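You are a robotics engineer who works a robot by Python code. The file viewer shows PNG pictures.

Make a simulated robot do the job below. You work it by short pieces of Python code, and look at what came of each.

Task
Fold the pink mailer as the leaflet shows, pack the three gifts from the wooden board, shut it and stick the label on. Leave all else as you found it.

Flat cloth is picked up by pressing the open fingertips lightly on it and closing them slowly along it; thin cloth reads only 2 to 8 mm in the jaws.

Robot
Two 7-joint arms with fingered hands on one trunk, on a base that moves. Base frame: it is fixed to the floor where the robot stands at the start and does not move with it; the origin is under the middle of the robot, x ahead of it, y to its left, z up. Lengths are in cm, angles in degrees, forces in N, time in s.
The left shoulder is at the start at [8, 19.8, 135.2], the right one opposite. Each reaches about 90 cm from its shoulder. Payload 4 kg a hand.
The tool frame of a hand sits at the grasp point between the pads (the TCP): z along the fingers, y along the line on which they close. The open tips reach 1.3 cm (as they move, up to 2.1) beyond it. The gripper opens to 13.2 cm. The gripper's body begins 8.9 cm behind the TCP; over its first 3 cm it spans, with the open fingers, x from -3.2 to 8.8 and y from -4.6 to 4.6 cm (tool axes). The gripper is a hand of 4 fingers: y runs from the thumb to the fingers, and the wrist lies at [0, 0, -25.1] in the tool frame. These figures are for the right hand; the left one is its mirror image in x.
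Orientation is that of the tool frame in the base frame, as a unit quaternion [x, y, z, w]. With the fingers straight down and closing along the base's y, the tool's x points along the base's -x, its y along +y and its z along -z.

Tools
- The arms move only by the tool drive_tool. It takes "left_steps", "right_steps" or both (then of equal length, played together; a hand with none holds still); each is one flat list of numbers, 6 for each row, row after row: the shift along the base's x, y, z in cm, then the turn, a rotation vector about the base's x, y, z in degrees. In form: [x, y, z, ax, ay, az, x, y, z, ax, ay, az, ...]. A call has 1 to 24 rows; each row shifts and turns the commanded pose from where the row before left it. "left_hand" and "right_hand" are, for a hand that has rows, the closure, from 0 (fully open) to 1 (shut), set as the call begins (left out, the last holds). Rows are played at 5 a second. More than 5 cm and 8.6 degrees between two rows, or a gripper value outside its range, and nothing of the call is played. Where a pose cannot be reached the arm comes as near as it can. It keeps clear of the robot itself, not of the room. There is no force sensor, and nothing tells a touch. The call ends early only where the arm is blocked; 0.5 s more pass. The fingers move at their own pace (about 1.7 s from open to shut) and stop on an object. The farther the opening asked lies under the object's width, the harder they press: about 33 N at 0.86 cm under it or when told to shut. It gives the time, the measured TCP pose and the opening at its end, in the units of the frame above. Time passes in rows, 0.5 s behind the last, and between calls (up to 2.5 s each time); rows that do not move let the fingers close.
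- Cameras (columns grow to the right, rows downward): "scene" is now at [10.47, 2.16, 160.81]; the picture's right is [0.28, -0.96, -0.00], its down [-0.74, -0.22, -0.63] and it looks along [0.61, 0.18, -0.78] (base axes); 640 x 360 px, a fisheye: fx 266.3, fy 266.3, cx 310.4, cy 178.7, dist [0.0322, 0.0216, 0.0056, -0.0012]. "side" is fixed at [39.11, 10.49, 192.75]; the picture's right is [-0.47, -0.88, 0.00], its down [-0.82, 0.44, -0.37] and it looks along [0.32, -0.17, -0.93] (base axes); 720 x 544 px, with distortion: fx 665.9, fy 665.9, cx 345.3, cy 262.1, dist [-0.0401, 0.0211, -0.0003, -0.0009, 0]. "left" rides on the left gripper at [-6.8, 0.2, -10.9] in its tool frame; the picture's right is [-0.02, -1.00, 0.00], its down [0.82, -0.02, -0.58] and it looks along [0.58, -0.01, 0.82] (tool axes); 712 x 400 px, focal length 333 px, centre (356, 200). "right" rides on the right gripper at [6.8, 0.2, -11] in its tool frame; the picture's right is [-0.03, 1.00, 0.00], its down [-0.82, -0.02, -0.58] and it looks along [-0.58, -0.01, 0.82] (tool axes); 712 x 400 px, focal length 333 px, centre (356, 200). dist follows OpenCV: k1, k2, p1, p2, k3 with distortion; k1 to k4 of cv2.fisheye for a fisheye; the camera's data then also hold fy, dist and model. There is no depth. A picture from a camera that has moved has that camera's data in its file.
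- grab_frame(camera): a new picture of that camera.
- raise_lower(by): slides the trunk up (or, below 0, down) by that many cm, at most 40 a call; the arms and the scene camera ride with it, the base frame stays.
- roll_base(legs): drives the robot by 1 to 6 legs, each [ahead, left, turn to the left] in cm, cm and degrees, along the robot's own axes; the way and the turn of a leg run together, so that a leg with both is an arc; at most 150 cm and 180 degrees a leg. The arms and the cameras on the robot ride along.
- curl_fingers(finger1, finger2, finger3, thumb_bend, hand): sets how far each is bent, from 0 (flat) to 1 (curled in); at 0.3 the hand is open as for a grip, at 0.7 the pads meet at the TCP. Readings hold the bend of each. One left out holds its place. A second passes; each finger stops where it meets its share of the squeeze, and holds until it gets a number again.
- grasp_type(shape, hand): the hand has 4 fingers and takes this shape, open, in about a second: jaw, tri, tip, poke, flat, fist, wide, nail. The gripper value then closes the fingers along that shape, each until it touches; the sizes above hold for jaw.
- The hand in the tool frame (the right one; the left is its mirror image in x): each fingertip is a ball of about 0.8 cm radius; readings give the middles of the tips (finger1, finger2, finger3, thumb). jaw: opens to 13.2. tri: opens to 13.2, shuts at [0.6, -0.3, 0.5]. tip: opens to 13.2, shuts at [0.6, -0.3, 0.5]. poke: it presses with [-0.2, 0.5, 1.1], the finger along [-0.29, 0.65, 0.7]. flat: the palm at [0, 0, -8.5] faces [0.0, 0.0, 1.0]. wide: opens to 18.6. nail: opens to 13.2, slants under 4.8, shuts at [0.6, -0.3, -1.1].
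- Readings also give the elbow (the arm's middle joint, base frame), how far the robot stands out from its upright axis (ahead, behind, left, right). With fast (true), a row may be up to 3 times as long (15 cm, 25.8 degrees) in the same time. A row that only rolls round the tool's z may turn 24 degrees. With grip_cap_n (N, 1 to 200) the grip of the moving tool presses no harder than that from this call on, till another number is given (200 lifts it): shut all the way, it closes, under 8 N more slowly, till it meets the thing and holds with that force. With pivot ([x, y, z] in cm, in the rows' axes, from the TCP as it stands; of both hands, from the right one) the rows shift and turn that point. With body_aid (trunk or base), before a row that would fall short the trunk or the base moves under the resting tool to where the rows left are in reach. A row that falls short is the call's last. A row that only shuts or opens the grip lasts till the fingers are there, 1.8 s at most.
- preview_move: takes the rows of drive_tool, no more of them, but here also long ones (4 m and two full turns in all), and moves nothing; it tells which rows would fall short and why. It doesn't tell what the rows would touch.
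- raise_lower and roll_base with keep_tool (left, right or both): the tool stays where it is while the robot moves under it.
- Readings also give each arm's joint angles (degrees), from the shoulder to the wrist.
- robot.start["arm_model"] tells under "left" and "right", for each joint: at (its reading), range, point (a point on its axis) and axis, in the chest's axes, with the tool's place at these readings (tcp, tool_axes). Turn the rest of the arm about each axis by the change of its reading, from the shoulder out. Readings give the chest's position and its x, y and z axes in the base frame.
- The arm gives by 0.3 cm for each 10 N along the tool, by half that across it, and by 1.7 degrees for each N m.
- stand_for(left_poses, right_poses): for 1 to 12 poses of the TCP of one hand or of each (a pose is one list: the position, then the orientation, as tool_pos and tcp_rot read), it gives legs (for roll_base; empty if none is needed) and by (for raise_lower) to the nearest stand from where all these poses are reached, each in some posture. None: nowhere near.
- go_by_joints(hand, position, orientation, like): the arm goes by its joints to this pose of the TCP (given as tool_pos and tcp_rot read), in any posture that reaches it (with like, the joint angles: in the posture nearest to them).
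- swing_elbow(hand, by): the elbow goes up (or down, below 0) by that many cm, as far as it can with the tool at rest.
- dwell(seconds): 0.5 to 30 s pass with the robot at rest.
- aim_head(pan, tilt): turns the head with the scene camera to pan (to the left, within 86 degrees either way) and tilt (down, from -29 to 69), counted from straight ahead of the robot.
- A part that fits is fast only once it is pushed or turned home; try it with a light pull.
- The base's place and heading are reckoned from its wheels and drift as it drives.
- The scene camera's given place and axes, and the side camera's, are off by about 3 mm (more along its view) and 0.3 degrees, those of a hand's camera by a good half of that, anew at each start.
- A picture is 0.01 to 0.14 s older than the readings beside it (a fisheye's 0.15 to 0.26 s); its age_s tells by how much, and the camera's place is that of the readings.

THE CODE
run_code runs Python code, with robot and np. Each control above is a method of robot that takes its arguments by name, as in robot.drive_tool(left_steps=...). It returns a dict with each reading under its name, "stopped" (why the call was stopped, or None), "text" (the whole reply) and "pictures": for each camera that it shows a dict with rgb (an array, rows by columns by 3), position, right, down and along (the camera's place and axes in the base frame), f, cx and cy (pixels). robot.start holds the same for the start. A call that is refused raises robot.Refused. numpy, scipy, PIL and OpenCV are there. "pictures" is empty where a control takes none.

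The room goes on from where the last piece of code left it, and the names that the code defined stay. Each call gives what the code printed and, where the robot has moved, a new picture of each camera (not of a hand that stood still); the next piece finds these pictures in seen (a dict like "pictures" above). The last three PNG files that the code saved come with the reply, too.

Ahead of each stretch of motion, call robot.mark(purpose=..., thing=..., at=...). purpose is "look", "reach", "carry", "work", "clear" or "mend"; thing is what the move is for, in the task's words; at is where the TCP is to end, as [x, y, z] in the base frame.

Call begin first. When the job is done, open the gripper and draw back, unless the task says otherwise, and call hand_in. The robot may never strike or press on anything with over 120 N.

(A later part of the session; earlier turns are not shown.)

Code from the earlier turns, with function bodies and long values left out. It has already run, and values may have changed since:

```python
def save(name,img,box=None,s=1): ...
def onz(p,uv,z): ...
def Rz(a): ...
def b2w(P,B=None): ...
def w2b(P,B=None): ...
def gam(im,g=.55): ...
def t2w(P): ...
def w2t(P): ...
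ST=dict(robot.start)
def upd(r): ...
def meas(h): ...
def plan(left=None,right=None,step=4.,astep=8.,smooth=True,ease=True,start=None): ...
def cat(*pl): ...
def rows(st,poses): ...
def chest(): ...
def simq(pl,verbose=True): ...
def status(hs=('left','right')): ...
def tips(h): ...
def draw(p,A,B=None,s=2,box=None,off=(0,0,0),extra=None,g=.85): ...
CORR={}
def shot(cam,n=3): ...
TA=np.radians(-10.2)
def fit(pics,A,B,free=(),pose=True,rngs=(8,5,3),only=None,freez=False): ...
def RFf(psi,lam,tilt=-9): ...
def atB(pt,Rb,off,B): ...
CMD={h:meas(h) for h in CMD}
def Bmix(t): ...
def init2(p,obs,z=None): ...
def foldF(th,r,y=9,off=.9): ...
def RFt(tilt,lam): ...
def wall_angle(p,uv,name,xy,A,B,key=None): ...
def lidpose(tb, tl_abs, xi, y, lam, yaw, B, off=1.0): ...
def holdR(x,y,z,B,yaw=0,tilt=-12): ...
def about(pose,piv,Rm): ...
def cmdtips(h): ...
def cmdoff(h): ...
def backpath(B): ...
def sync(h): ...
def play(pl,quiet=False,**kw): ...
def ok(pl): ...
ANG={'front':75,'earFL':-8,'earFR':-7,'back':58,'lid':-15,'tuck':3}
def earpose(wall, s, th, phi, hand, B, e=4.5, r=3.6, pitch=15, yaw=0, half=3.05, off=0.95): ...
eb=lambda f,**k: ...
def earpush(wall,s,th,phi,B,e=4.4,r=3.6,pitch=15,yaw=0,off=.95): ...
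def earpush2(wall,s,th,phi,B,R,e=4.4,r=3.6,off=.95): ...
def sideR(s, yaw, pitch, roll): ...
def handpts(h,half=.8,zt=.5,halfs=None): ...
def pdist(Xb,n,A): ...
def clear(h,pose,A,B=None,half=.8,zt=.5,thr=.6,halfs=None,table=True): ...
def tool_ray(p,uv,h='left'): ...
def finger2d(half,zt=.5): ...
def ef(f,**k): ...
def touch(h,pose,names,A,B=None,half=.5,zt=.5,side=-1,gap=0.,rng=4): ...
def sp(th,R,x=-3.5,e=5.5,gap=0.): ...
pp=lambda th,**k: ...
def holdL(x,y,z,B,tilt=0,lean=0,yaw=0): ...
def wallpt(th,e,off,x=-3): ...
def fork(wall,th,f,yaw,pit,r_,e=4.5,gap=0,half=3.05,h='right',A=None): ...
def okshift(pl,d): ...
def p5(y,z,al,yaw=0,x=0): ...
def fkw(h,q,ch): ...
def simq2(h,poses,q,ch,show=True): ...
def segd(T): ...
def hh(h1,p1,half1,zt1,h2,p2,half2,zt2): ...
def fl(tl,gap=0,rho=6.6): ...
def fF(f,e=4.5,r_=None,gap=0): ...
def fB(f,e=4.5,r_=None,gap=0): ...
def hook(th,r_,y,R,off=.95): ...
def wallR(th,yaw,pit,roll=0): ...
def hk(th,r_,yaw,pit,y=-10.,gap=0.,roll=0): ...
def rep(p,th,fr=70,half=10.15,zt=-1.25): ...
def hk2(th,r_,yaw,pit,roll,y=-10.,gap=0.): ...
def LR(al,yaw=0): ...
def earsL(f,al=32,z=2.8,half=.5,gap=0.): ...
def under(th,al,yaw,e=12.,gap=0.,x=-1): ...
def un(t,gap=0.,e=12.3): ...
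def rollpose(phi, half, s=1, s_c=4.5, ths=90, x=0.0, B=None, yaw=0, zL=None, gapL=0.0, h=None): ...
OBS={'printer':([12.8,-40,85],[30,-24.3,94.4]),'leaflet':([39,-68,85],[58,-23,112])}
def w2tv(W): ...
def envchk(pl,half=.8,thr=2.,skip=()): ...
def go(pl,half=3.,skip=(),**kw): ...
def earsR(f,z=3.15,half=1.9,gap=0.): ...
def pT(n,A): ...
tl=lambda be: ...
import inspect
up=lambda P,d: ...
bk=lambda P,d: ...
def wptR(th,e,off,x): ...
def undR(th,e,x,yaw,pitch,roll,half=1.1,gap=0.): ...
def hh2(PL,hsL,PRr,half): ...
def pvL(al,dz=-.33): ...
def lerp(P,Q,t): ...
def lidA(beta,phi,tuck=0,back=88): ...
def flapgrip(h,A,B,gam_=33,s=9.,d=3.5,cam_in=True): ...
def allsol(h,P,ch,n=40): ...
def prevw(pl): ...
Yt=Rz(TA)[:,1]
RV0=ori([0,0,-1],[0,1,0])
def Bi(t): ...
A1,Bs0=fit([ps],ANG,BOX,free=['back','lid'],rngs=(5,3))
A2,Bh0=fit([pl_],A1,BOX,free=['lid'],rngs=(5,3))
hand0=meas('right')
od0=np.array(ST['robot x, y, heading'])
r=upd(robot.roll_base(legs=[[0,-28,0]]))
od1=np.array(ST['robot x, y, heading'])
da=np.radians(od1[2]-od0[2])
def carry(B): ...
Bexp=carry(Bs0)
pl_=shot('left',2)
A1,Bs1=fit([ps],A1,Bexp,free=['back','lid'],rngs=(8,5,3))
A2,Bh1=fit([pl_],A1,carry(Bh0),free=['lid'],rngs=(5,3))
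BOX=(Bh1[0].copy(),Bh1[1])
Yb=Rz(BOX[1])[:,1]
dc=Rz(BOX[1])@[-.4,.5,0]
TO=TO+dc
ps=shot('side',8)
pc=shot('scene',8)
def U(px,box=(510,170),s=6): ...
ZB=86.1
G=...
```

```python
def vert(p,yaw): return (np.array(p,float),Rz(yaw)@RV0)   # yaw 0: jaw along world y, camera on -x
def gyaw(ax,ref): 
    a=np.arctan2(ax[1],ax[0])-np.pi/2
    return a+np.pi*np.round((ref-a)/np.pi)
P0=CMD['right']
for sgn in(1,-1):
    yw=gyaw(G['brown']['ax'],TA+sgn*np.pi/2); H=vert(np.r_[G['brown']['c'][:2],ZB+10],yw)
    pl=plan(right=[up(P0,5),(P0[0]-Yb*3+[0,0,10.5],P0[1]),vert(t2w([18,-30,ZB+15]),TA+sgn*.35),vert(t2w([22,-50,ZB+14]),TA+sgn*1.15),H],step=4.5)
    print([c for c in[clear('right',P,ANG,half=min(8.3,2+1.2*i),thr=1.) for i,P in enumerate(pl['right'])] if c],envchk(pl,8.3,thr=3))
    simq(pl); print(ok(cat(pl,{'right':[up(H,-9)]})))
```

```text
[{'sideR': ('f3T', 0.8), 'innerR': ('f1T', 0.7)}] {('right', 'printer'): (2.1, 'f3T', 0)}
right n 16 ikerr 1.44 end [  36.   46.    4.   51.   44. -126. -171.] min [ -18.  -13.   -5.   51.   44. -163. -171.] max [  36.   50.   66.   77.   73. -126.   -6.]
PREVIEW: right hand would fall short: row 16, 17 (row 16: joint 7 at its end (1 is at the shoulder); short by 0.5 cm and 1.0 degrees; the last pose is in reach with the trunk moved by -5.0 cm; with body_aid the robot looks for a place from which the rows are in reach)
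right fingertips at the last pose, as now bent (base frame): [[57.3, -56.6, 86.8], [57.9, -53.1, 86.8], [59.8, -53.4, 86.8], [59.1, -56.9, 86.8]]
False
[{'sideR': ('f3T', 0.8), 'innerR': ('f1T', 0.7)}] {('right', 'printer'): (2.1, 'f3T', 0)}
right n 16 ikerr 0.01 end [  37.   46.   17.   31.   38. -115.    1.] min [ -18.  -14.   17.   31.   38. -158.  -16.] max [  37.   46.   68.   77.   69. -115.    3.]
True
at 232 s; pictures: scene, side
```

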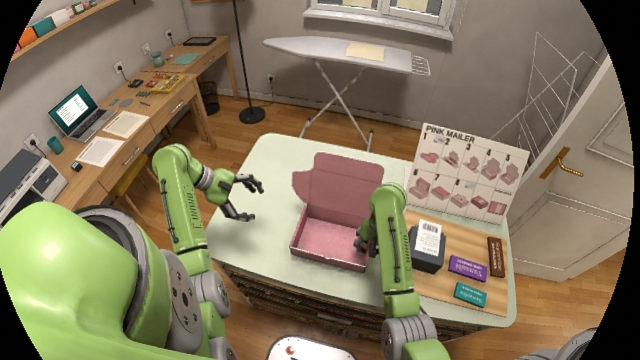

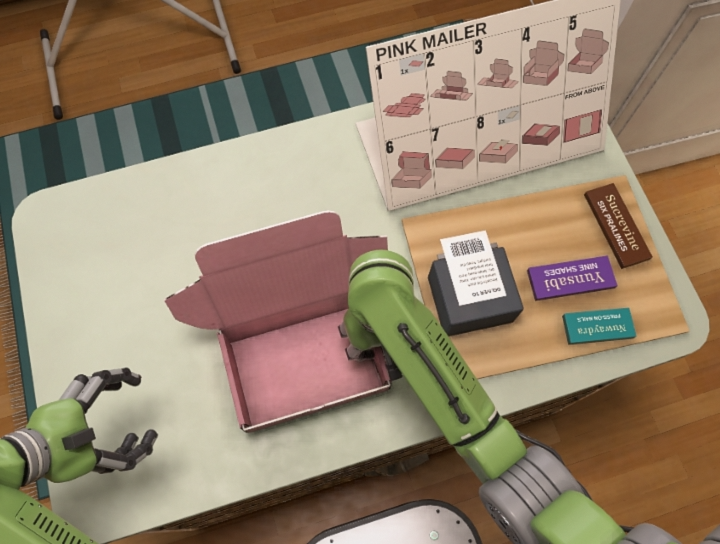

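```python
pl={'right':[up(P0,-.12),up(P0,-.12)]+pl['right']}
robot.mark(purpose='reach',thing='brown gift (pralines)',at=H[0].round(1).tolist())
r=go(pl,half=8.3,right_hand=.19,grip_cap_n=200)
print(ST['right_fingertips'])
pr=shot('right',3); ps=shot('side',3)
ex=np.vstack([g['C'] for g in G.values()])
save('b.png',draw(pr,None,s=2,extra=ex))
A1,B1=fit([ps],ANG,BOX,free=['back','lid'],rngs=(5,3))
save('a.png',draw(ps,ANG,BOX,s=3,box=(140,190,440,460)))
```

```text
right box [  8.11 -59.92  10.23] err [ 0.15 -0.11 -0.02] [-0.1 -0.1  0.2] w 15.21 q [36, 42, 22, 29, 38, -115, 1] elb [37.0, -32.0, 123.0]
[[1.79, 8.39, -0.04], [-1.79, 8.39, -0.16], [-1.8, -8.34, 0.02], [1.81, -8.43, -0.15]]
fit n [141] med 0.62 dpose [ 0.3  -0.38  0.  ] 1.24 {'back': np.float64(85.9), 'lid': np.float64(-9.9)}
at 237 s; pictures: scene, right, left, side, b.png, a.png
```

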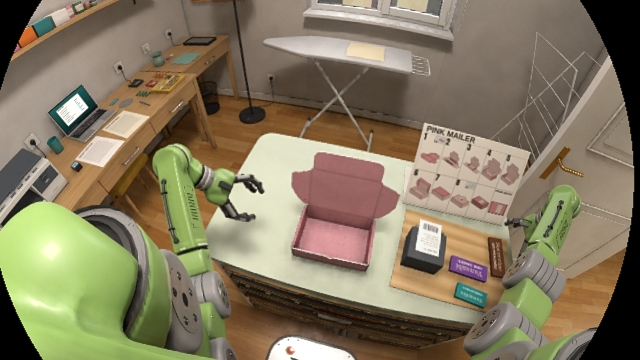

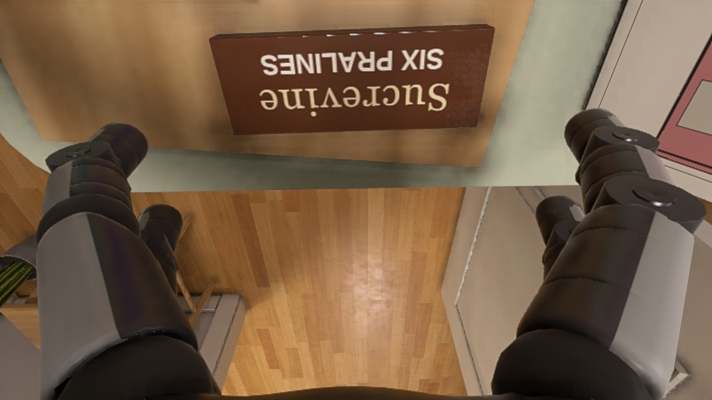

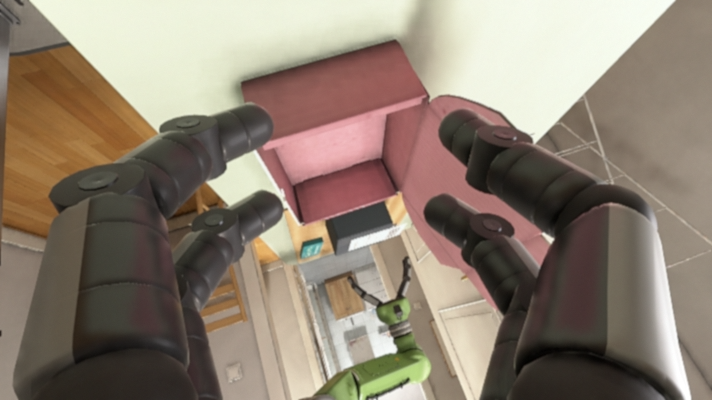

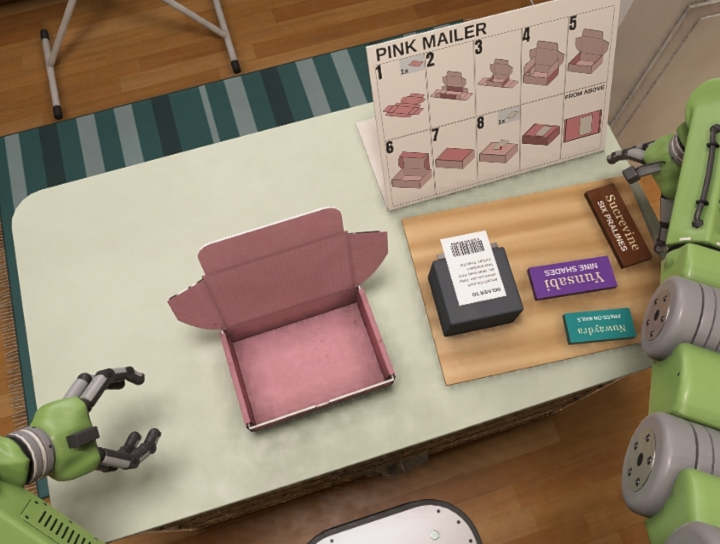

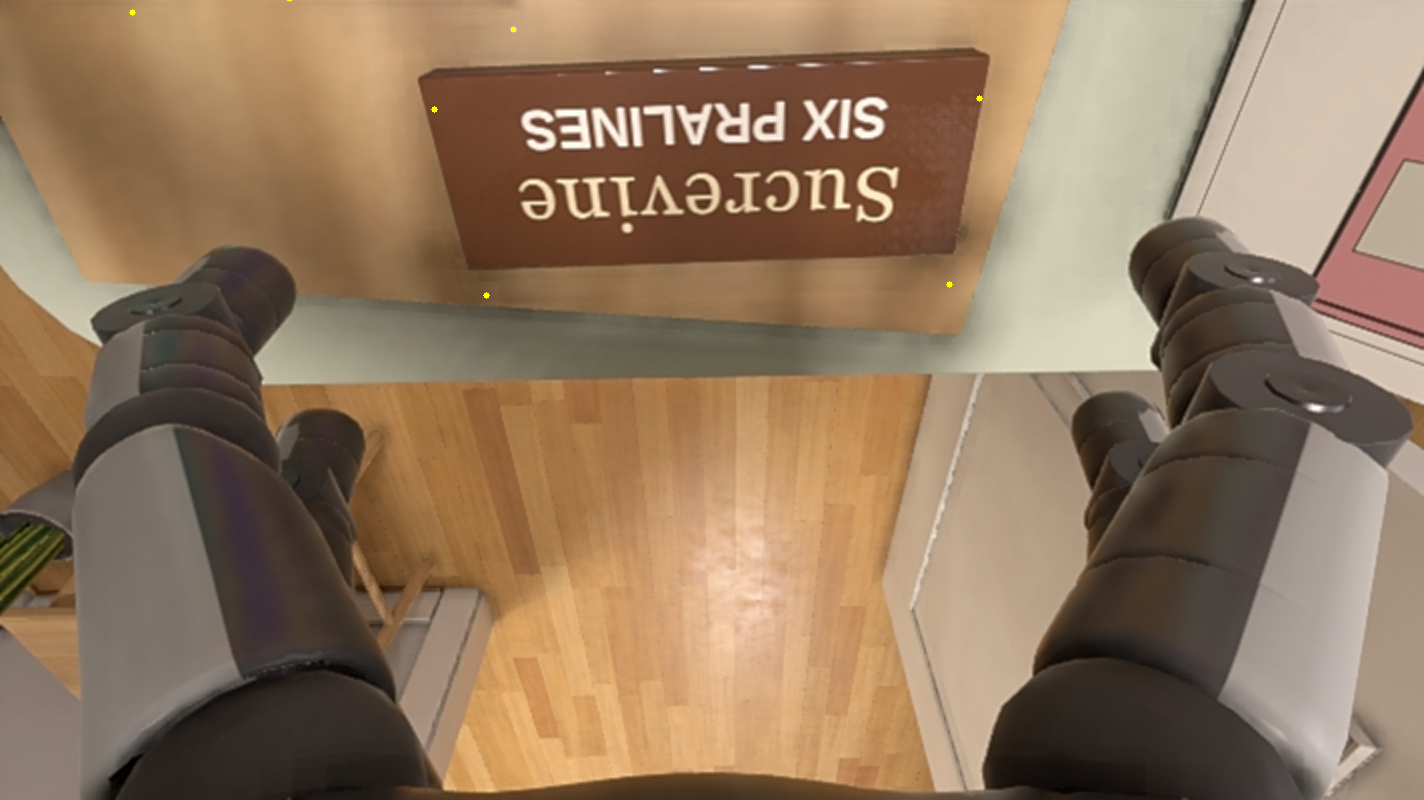

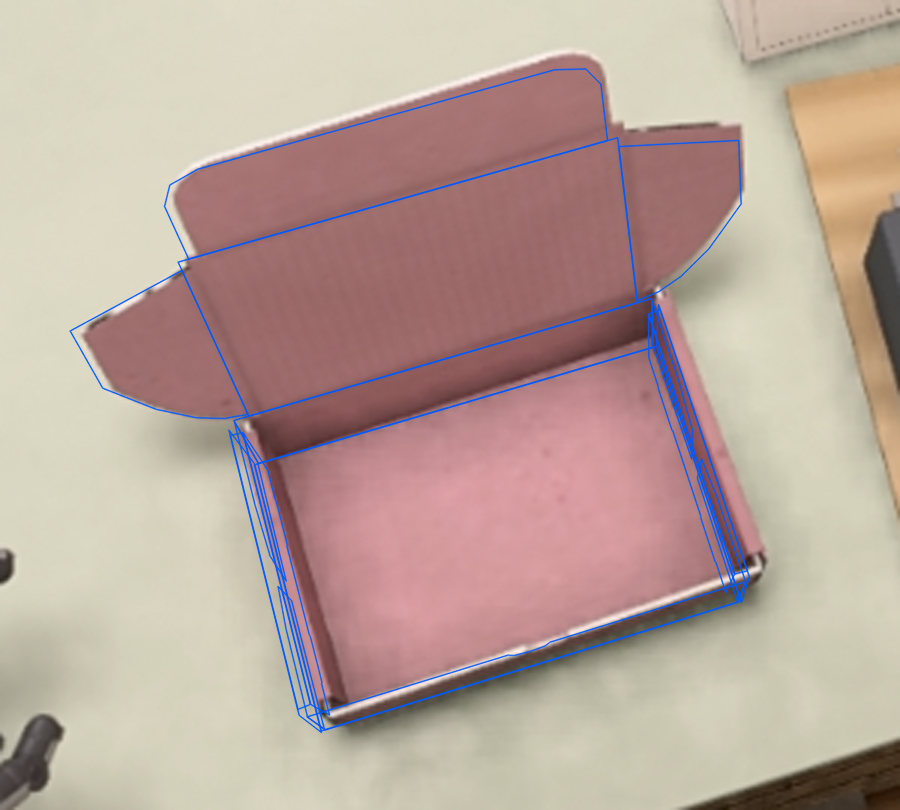

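```python
save('b.png',gam(pr['rgb'],.7),box=(190,10,510,150),s=5)
hp=[(987,55),(955,253),(468,268),(420,77)]  # far-left, far-right, near-right, near-left (2x px)
hp=[(np.array(p)+.5)/2-.5 for p in hp]
for z in(87.0,87.3,87.6,87.9,88.2,88.5):
    Ch=np.array([onz(pr,p,z)[0] for p in hp]); Cs=np.array([onz(ps,U(t),z)[0] for t in G['brown']['top']])
    f=lambda C:np.round([np.linalg.norm(C[i]-C[(i+1)%4]) for i in range(4)],2)
    print(z,f(Ch),f(Cs),w2t(Ch.mean(0)).round(2),w2t(Cs.mean(0)).round(2))
# board corners
for z in(85.9,86.3,86.8,87.2):
    a=onz(pr,(481.5,167),z)[0]; b=onz(pr,(41.5,139.5),z)[0]; a2=onz(ps,(626,175),z)[0]; b2=onz(ps,(688.5,332.5),z)[0]
    print(z,np.linalg.norm(a-b).round(2),np.linalg.norm(a2-b2).round(2),w2t(a).round(1),w2t(a2).round(1),w2t(b).round(1),w2t(b2).round(1))
```

```text
87.0 [ 5.64 15.59  5.61 15.39] [ 5.6  15.08  5.69 15.06] [ 24.2  -60.63  87.  ] [ 24.43 -61.69  87.  ]
87.3 [ 5.56 15.35  5.53 15.16] [ 5.58 15.04  5.68 15.01] [ 24.2  -60.55  87.3 ] [ 24.34 -61.51  87.3 ]
87.6 [ 5.47 15.12  5.44 14.92] [ 5.57 14.99  5.66 14.97] [ 24.21 -60.46  87.6 ] [ 24.25 -61.34  87.6 ]
87.9 [ 5.39 14.88  5.36 14.69] [ 5.55 14.95  5.65 14.93] [ 24.21 -60.37  87.9 ] [ 24.16 -61.17  87.9 ]
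88.2 [ 5.3  14.65  5.28 14.46] [ 5.53 14.91  5.63 14.89] [ 24.22 -60.28  88.2 ] [ 24.06 -61.    88.2 ]
88.5 [ 5.22 14.42  5.19 14.23] [ 5.52 14.87  5.61 14.84] [ 24.22 -60.19  88.5 ] [ 23.97 -60.83  88.5 ]
85.9 30.8 30.53 [ 33.4 -66.9  85.9] [ 33.2 -68.   85.9] [  2.7 -64.3  85.9] [  2.8 -64.7  85.9]
86.3 30.22 30.42 [ 33.2 -66.7  86.3] [ 33.  -67.8  86.3] [  3.1 -64.1  86.3] [  2.8 -64.5  86.3]
86.8 29.48 30.27 [ 33.  -66.4  86.8] [ 32.8 -67.5  86.8] [  3.6 -63.9  86.8] [  2.7 -64.2  86.8]
87.2 28.9 30.16 [ 32.8 -66.2  87.2] [ 32.7 -67.2  87.2] [  4.  -63.7  87.2] [  2.7 -64.   87.2]
at 237 s; pictures: b.png
```

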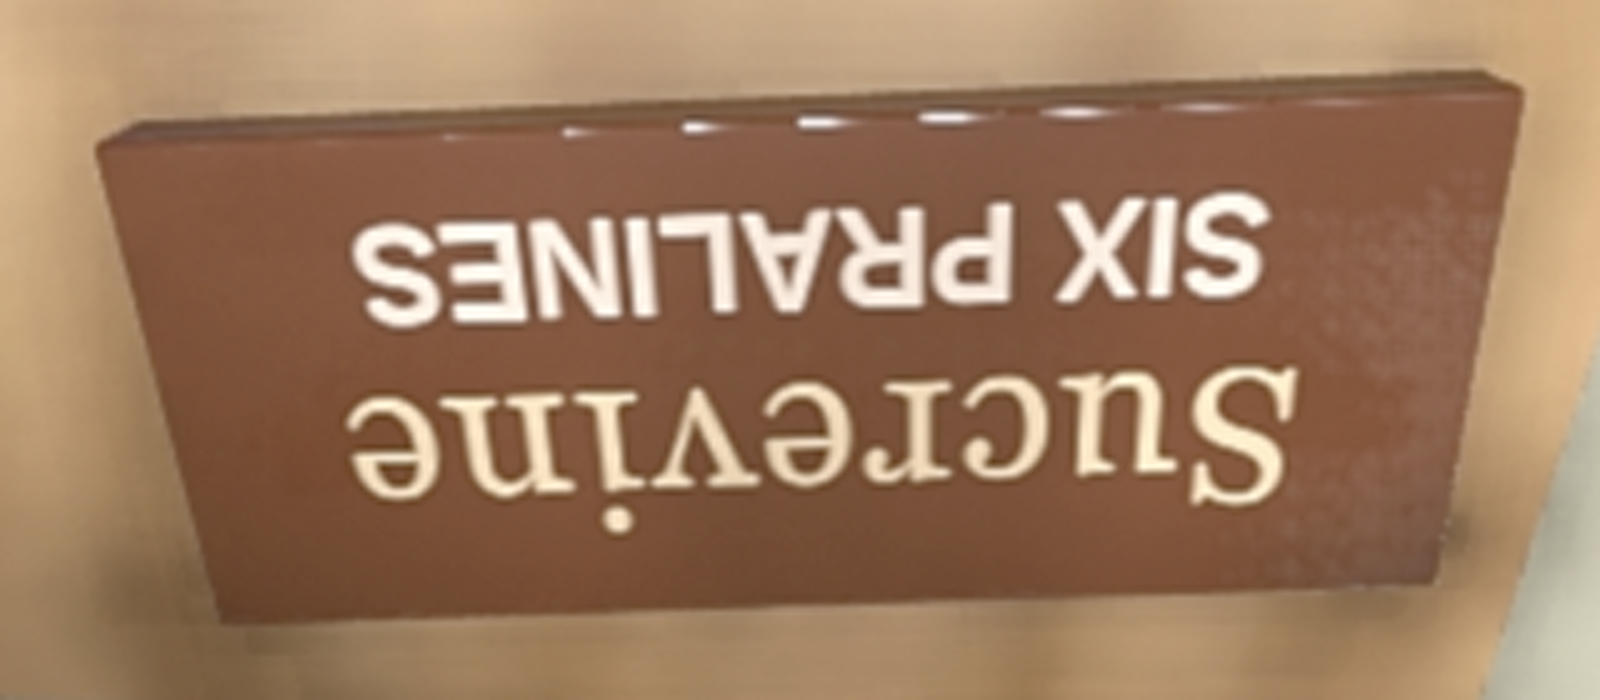

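```python
ZB=86.15
Ch=np.array([onz(pr,p,87.55)[0] for p in hp]); ax=Ch[0]-Ch[3]+Ch[1]-Ch[2]; ax/=np.linalg.norm(ax)
yw=gyaw(ax,TA-np.pi/2); print(np.degrees(yw-TA))
GP=vert(np.r_[Ch.mean(0)[:2],87.08]-np.array([.1,-.1,0]),yw)
pl=plan(right=[up(GP,4),GP],step=2.5)
robot.mark(purpose='reach',thing='brown gift (pralines)',at=GP[0].round(1).tolist())
r=go(pl,half=9.4,right_hand=.08,skip=('table',))
pr2=shot('right',2); save('b.png',draw(pr2,None,s=1.5,extra=Ch))
print(w2t(tips('right')).round(2))
```

```text
-88.99892936808213
right box [  7.75 -59.04   1.  ] err [ 0.06 -0.38 -0.23] [0.1 0.1 0. ] w 16.91 q [36, 51, 4, 23, 28, -94, -9] elb [39.0, -33.0, 122.0]
[[ 33.54 -58.78  87.6 ]
 [ 33.51 -62.43  87.61]
 [ 14.85 -62.77  87.67]
 [ 14.71 -59.15  87.63]]
at 239 s; pictures: scene, right, side, b.png
```

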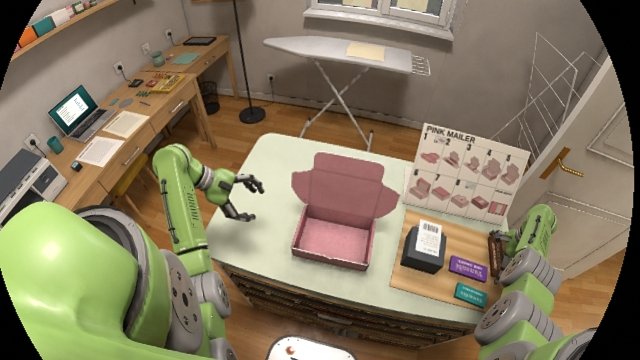

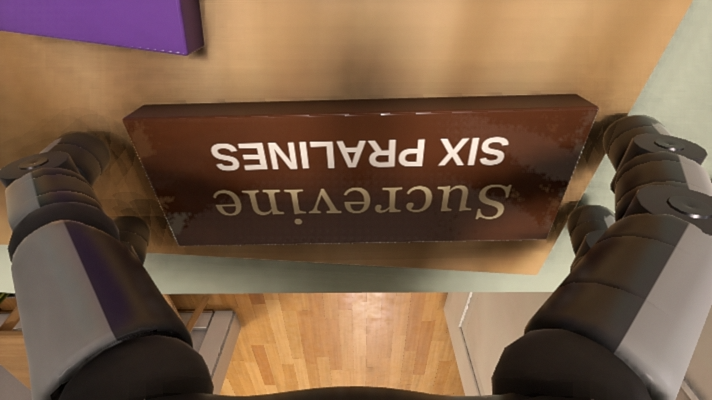

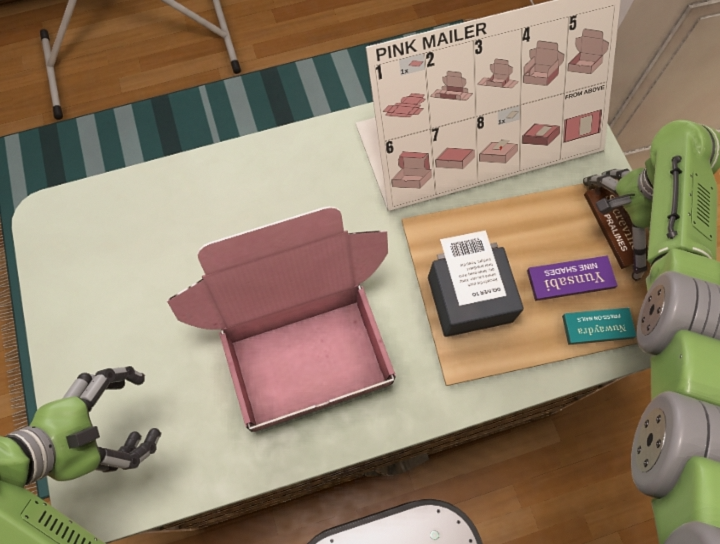

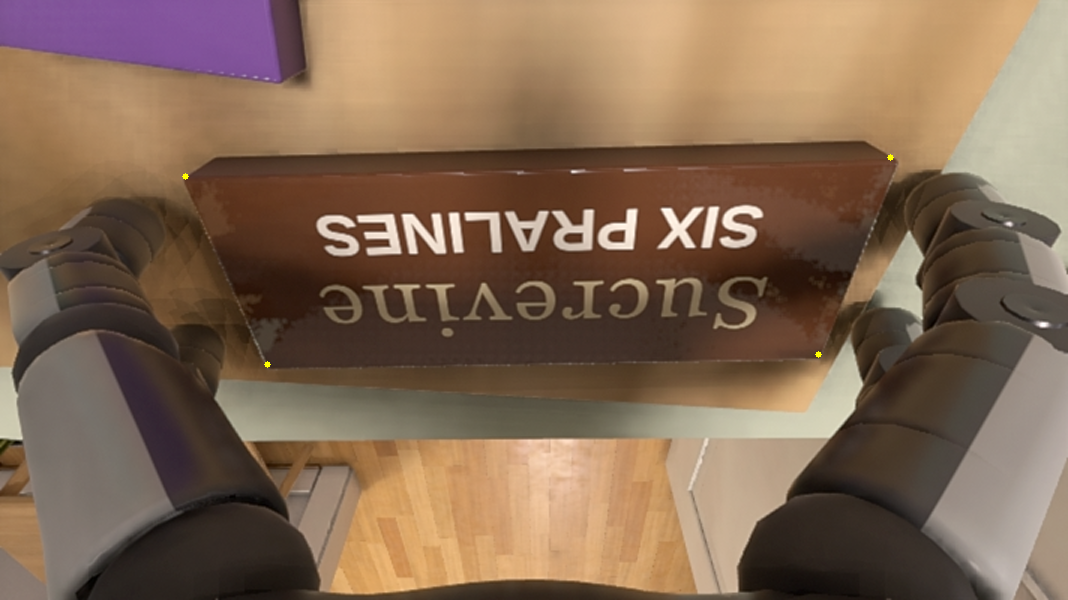

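```python
pl_=shot('left',4); ps=shot('side',4)
A1,B1=fit([pl_],ANG,(b2w([.2,-.2,0]),BOX[1]+.02),free=['back','lid'],rngs=(6,4,3))
A2,B2=fit([ps],A1,B1,free=['back','lid','sideR','sideL'],rngs=(6,4,3))
save('a.png',draw(pl_,A1,B1,s=3,box=(210,20,570,330)))
GP2=(GP[0]+Yb*.2+[0,0,.08],GP[1])
r=go({'right':[GP2]*4},half=8.3,right_hand=.3,grip_cap_n=10,skip=('table',))
print(w2t(tips('right')).round(2))
if 14.3<ST['right_width']<15.6:
    robot.mark(purpose='carry',thing='brown gift (pralines)',at=b2w([3,0,1.2],B1).round(1).tolist())
    r=go({'right':[up(GP2,1),up(GP2,3),up(GP2,5)]},half=8.3,skip=('table',))
pr2=shot('right',2); save('b.png',draw(pr2,None,s=1.5))
```

```text
fit n [79] med 0.33 dpose [ 0.02 -0.83  0.  ] 0.82 {'back': np.float64(84.4), 'lid': np.float64(-8.7)}
fit n [132] med 0.28 dpose [ 0.11  0.15 -0.  ] 0.06 {'back': np.float64(86.1), 'lid': np.float64(-10.1), 'sideR': np.float64(79.9), 'sideL': np.float64(85.1)}
right box [  7.81 -58.7    1.6 ] err [ 0.12 -0.25  0.29] [-0.1 -0.2  0.1] w 15.06 q [36, 48, 7, 25, 29, -96, -8] elb [38.0, -32.0, 121.0]
[[ 32.36 -58.44  87.46]
 [ 32.45 -62.1   87.41]
 [ 16.03 -62.38  87.43]
 [ 16.06 -58.76  87.5 ]]
right box [  7.62 -58.85   6.23] err [-0.06 -0.39 -0.08] [ 0.  0. -0.] w 15.08 q [36, 41, 20, 29, 35, -108, -2] elb [38.0, -32.0, 121.0]
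at 241 s; pictures: scene, right, side, a.png, b.png
```

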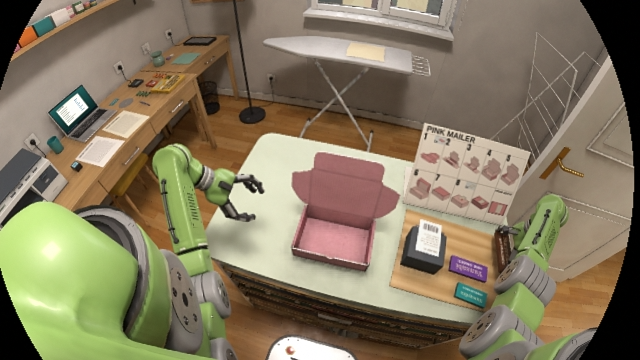

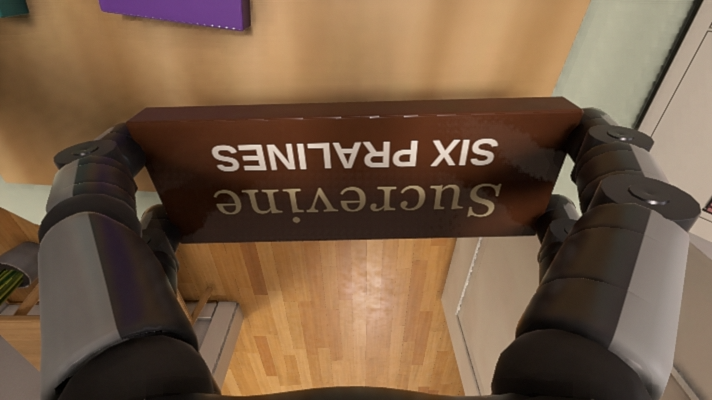

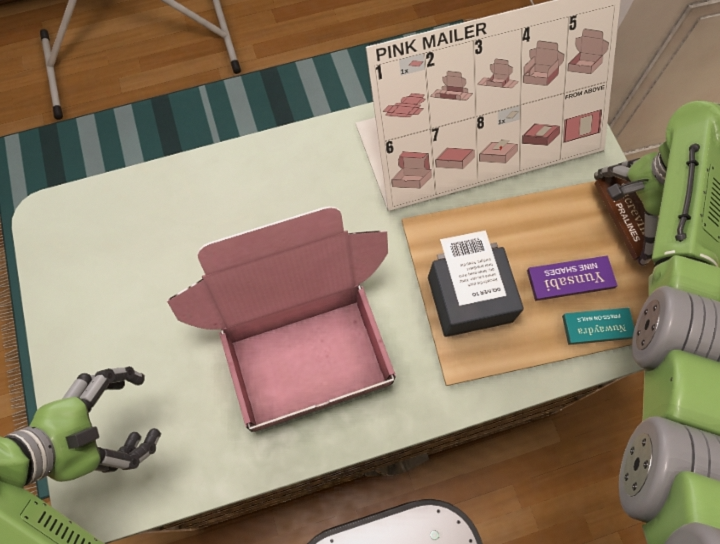

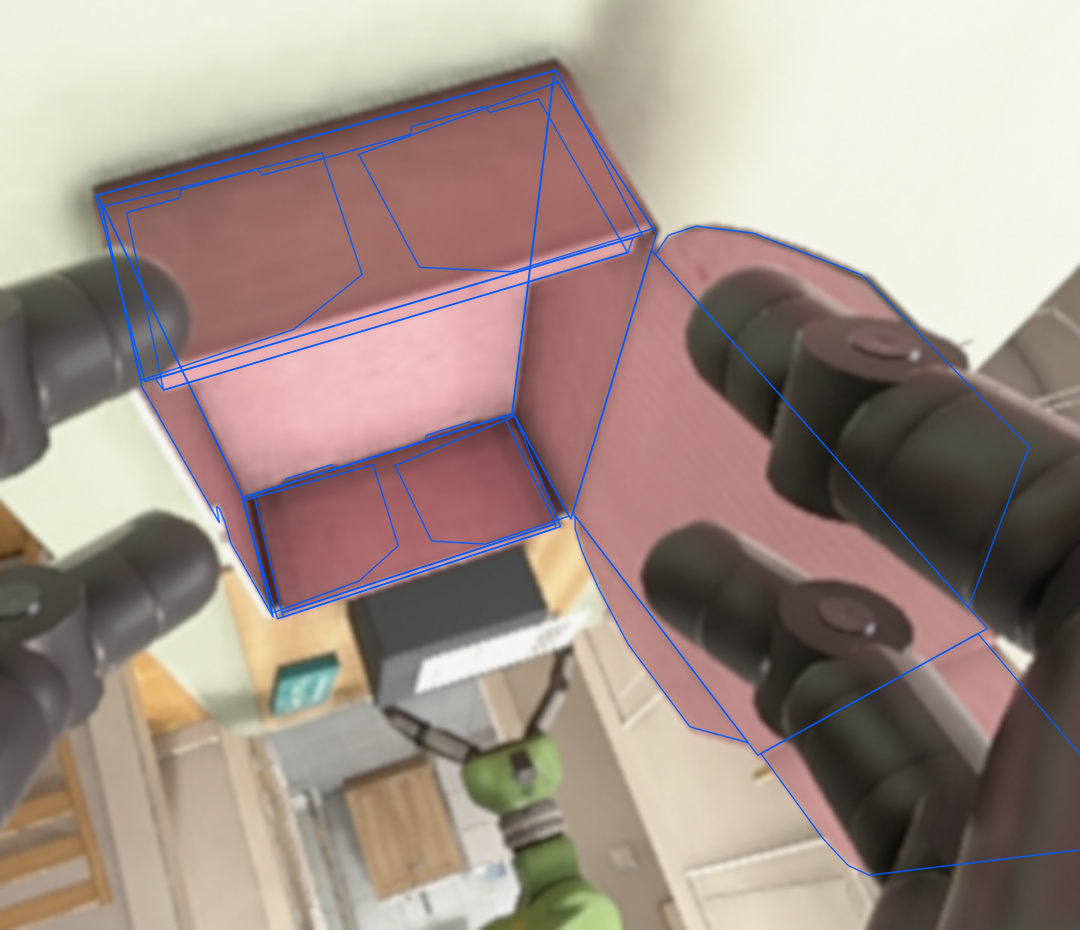

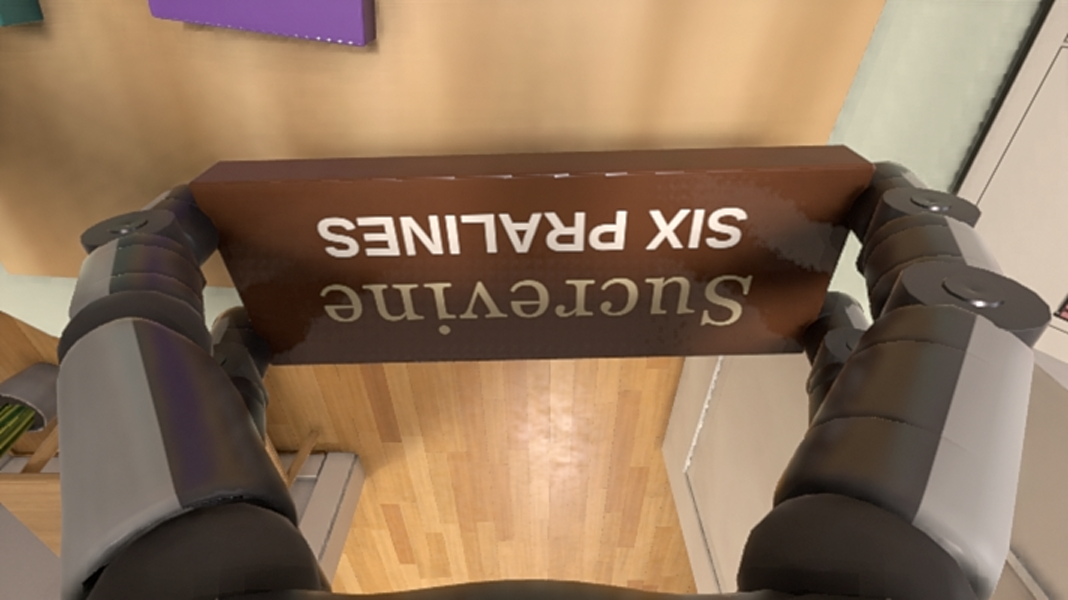

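```python
ps=shot('side',10); pc=shot('scene',8)
Au={**A2,'sideR':90,'sideL':90}
save('a.png',gam(ps['rgb'],.8),box=(340,270,420,400),s=8)
save('b.png',draw(ps,Au,B2,s=8,box=(340,270,420,400)))
save('c.png',gam(ps['rgb'],.8),box=(205,315,285,445),s=8)
```

```text
at 241 s; pictures: a.png, b.png, c.png
```

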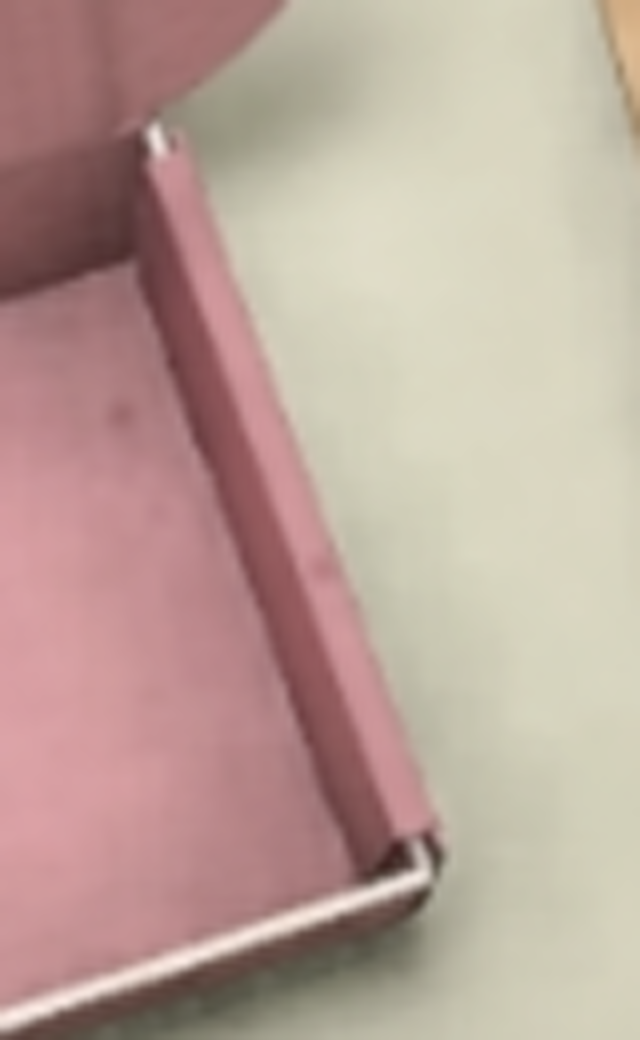

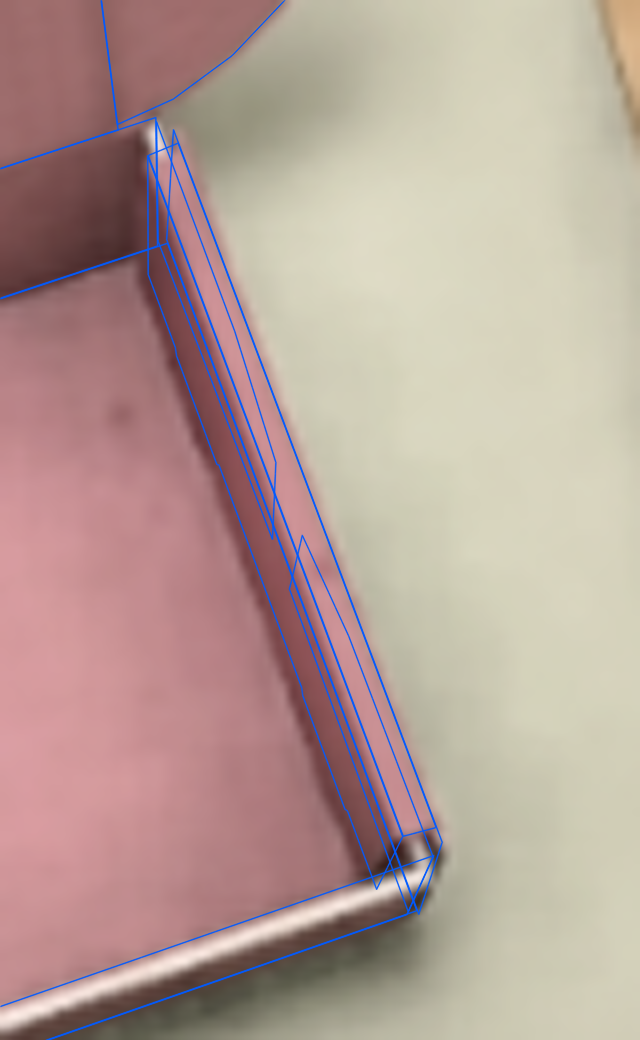

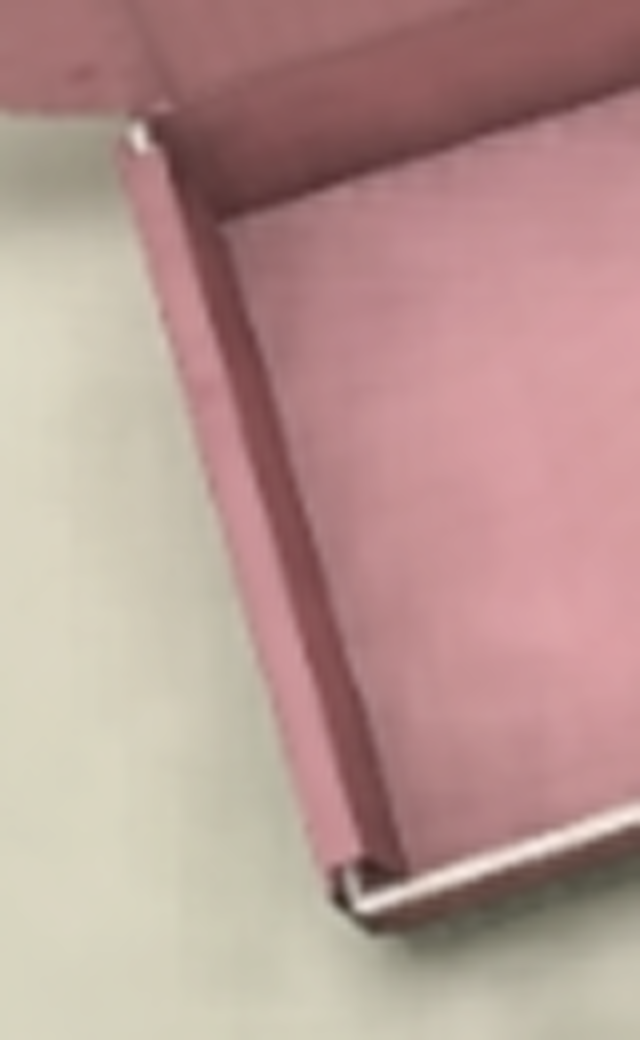

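```python
BOX=((B1[0]+B2[0])/2,(B1[1]+B2[1])/2); Yb=Rz(BOX[1])[:,1]; Xb_=Rz(BOX[1])[:,0]; ANG.update(back=85.5,lid=-9.6,front=86)
vb=lambda p: vert(b2w(p),BOX[1])
P0=CMD['right']
pl=plan(right=[vert(t2w([22,-53,ZB+12.5]),TA-1.2),vert(t2w([18.5,-31,ZB+14.5]),TA-.25),vb([1.,-12,12.5]),vb([1.6,-2,11.5]),vb([2.4,0,8.5])],step=4)
fin=[vb([2.9,0,5]),vb([3,0,1.3])]
print([c for c in[clear('right',P,ANG,half=8.3,zt=0,thr=1.) for P in pl['right']+fin] if c],envchk(pl,8.3,thr=3.5)); simq(pl)
r=go(pl,half=8.3)
pr2=shot('right',2); save('b.png',draw(pr2,ANG,BOX,s=1.5))
```

```text
[{'floor': ('f1T', 0.3), 'lid': ('block', 0.5), 'TABLE': ('f1T', 0.5)}] {('right', 'printer'): (3.1, 'thT', 14)}
right n 19 ikerr 0.01 end [ -30.   10.   44.   51.   48. -131.  -14.] min [ -30.  -13.   26.   32.   38. -154.  -16.] max [  34.   35.   68.   61.   65. -115.   -1.]
right box [ 2.35 -0.49  8.45] err [-0.05 -0.49 -0.05] [ 0.2 -0.1 -0.1] w 14.94 q [-29, 6, 52, 44, 45, -127, -17] elb [35.0, -6.0, 117.0]
at 246 s; pictures: scene, right, side, b.png
```

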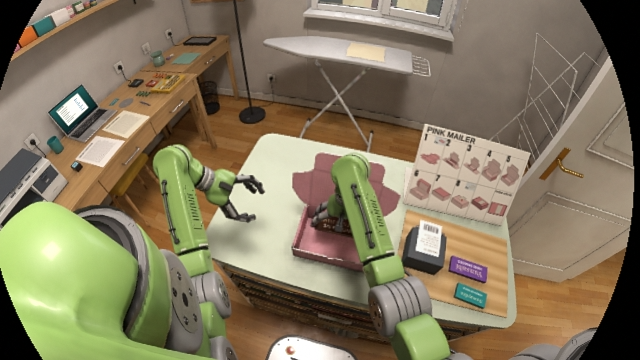

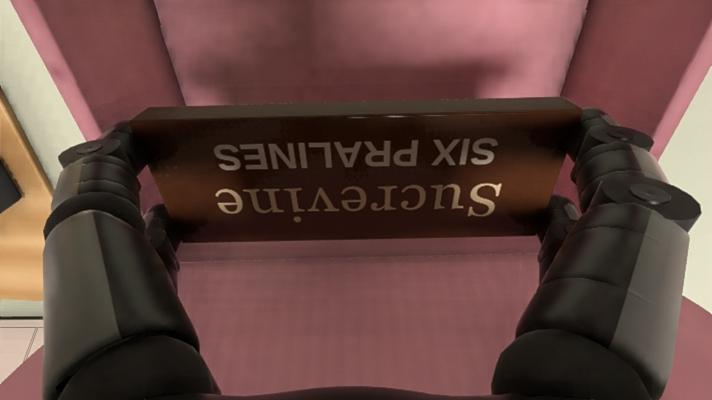

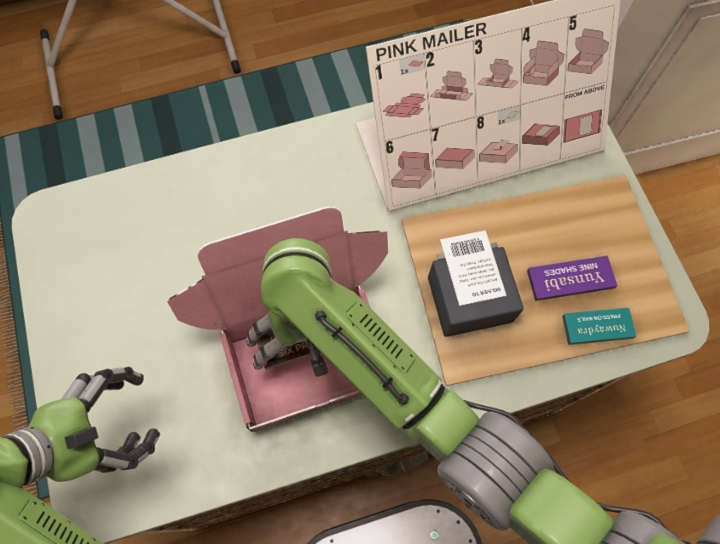

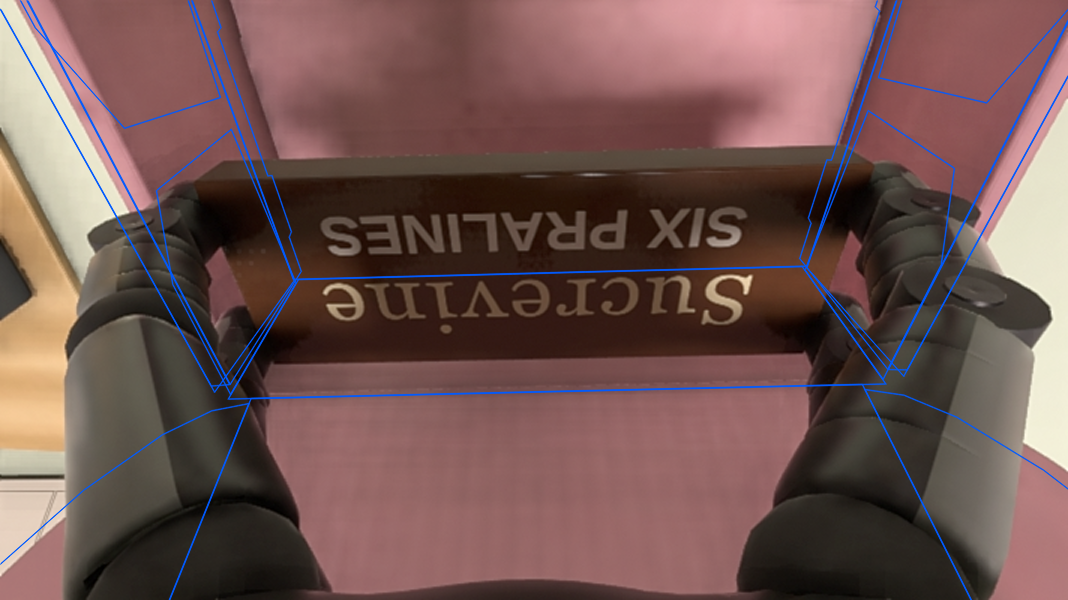

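```python
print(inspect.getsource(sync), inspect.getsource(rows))
dy=.65
pd=plan(right=[vb([2.8,dy,5]),vb([2.9,dy,1.35])],step=2)
r=go(pd,half=8.3)
pr2=shot('right',2); save('a.png',draw(pr2,ANG,BOX,s=1.5))
print(w2b(tips('right')).round(2))
```

```text
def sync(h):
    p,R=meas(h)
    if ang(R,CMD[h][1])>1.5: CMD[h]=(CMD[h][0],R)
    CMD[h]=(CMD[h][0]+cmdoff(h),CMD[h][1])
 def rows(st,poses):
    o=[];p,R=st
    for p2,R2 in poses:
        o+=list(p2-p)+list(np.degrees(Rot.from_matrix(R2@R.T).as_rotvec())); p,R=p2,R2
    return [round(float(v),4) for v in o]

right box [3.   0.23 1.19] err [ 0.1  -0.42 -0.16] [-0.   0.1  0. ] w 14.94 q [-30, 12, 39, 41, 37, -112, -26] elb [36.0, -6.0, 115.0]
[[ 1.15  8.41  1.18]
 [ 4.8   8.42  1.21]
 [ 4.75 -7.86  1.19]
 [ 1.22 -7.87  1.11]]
at 247 s; pictures: scene, right, side, a.png
```

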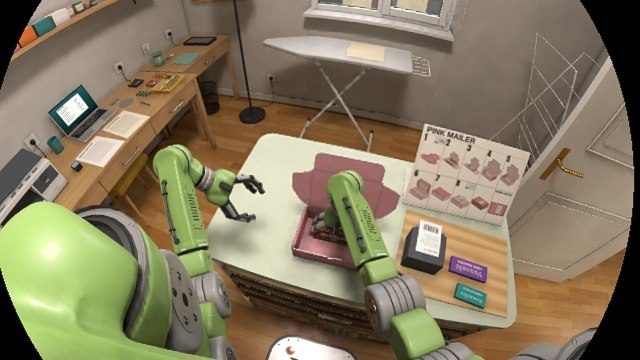

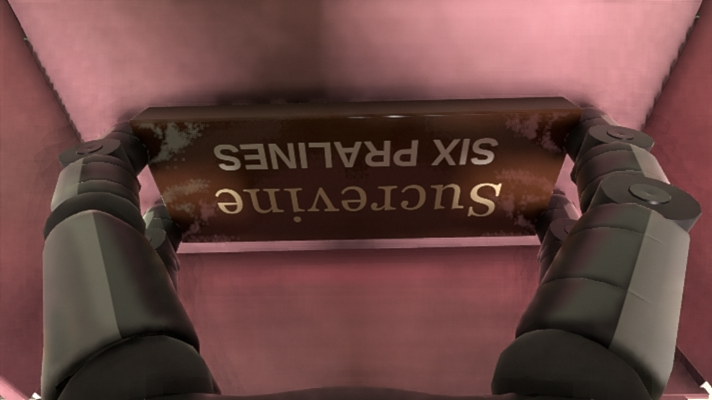

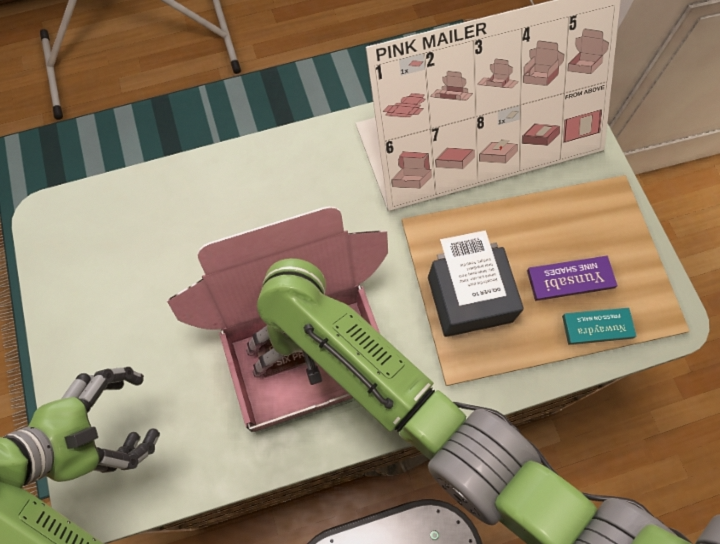

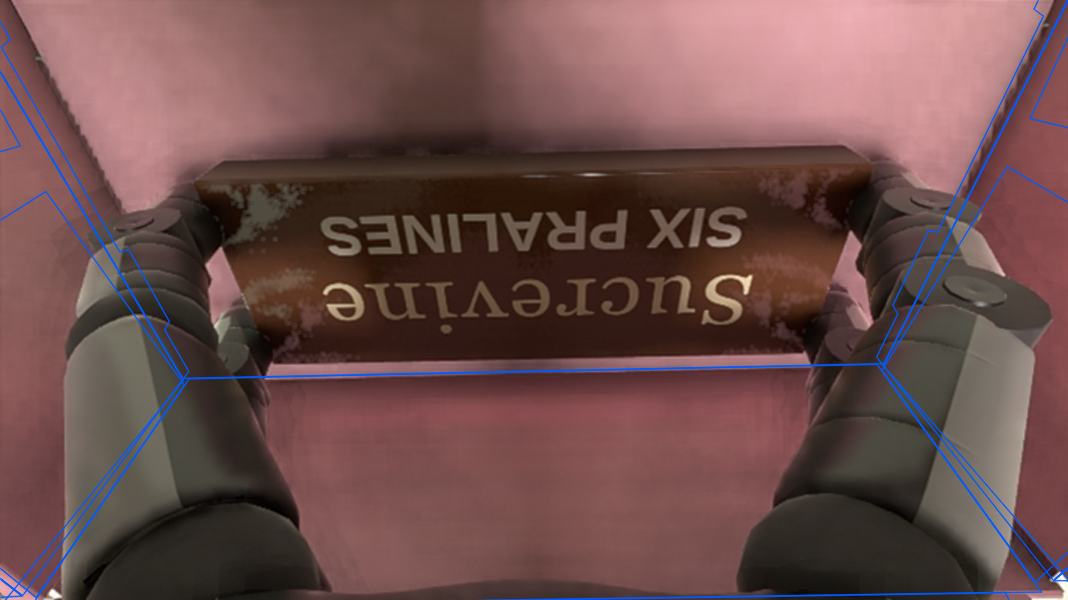

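```python
old=CMD['right'][0].copy(); sync('right'); sync('left'); print((CMD['right'][0]-old).round(2))
BOX=(b2w([0,.25,0]),BOX[1])
OBS['printer']=([12.8,-38.,85],[30,-23.8,94.4])
P0=CMD['right']; P0d=up(P0,-.08)
cP=G['purple']['c']+Yt*.75; HP=vert(np.r_[cP[:2],ZB+11.5],gyaw(G['purple']['ax'],TA)+np.radians(.7))
pl=plan(right=[vb([2.4,0,6]),vb([1.3,-3,12]),vert(t2w([17.5,-18,ZB+13.2]),TA),vert(t2w([17.5,-40,ZB+13]),HP and TA-.1),HP],step=4.5,start={'right':P0d})
print([c for c in[clear('right',P,ANG,half=9,zt=-.4,thr=.8) for P in pl['right']] if c],envchk(pl,9,thr=3.5)); simq(pl)
robot.mark(purpose='clear',thing='brown gift (pralines)',at=vb([1.3,-3,12])[0].round(1).tolist())
r=go({'right':[P0d]*2+pl['right'][:4]},half=9,right_hand=.125)
robot.mark(purpose='reach',thing='purple gift (palette)',at=HP[0].round(1).tolist())
r=go({'right':pl['right'][4:]},half=9)
pr=shot('right',3); ps=shot('side',3)
save('b.png',draw(pr,None,s=2,extra=np.vstack([G[k]['C']+Yt*.75 for k in('purple','teal')])))
save('a.png',draw(ps,ANG,BOX,s=3,box=(140,190,440,460)))
```

```text
[-0.03 -0.31 -0.01]
[] {('right', 'printer'): (2.4, 'f1T', 13)}
right n 14 ikerr 0.00 end [  28.    2.   53.   55.   55. -142.  -56.] min [ -30.  -17.   42.   42.   39. -147.  -56.] max [  28.   11.   71.   59.   60. -116.  -14.]
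right box [ 0.86 -6.15 12.79] err [ 0.08 -0.13  0.05] [ 0.2 -0.1 -0.2] w 16.32 q [-24, -6, 67, 47, 53, -138, -14] elb [32.0, -9.0, 118.0]
right box [ -0.66 -46.35  11.63] err [ 0.1   0.01 -0.17] [-0.1  0.  -0. ] w 16.32 q [28, 1, 57, 52, 54, -140, -57] elb [31.0, -22.0, 117.0]
at 252 s; pictures: scene, right, side, b.png, a.png
```

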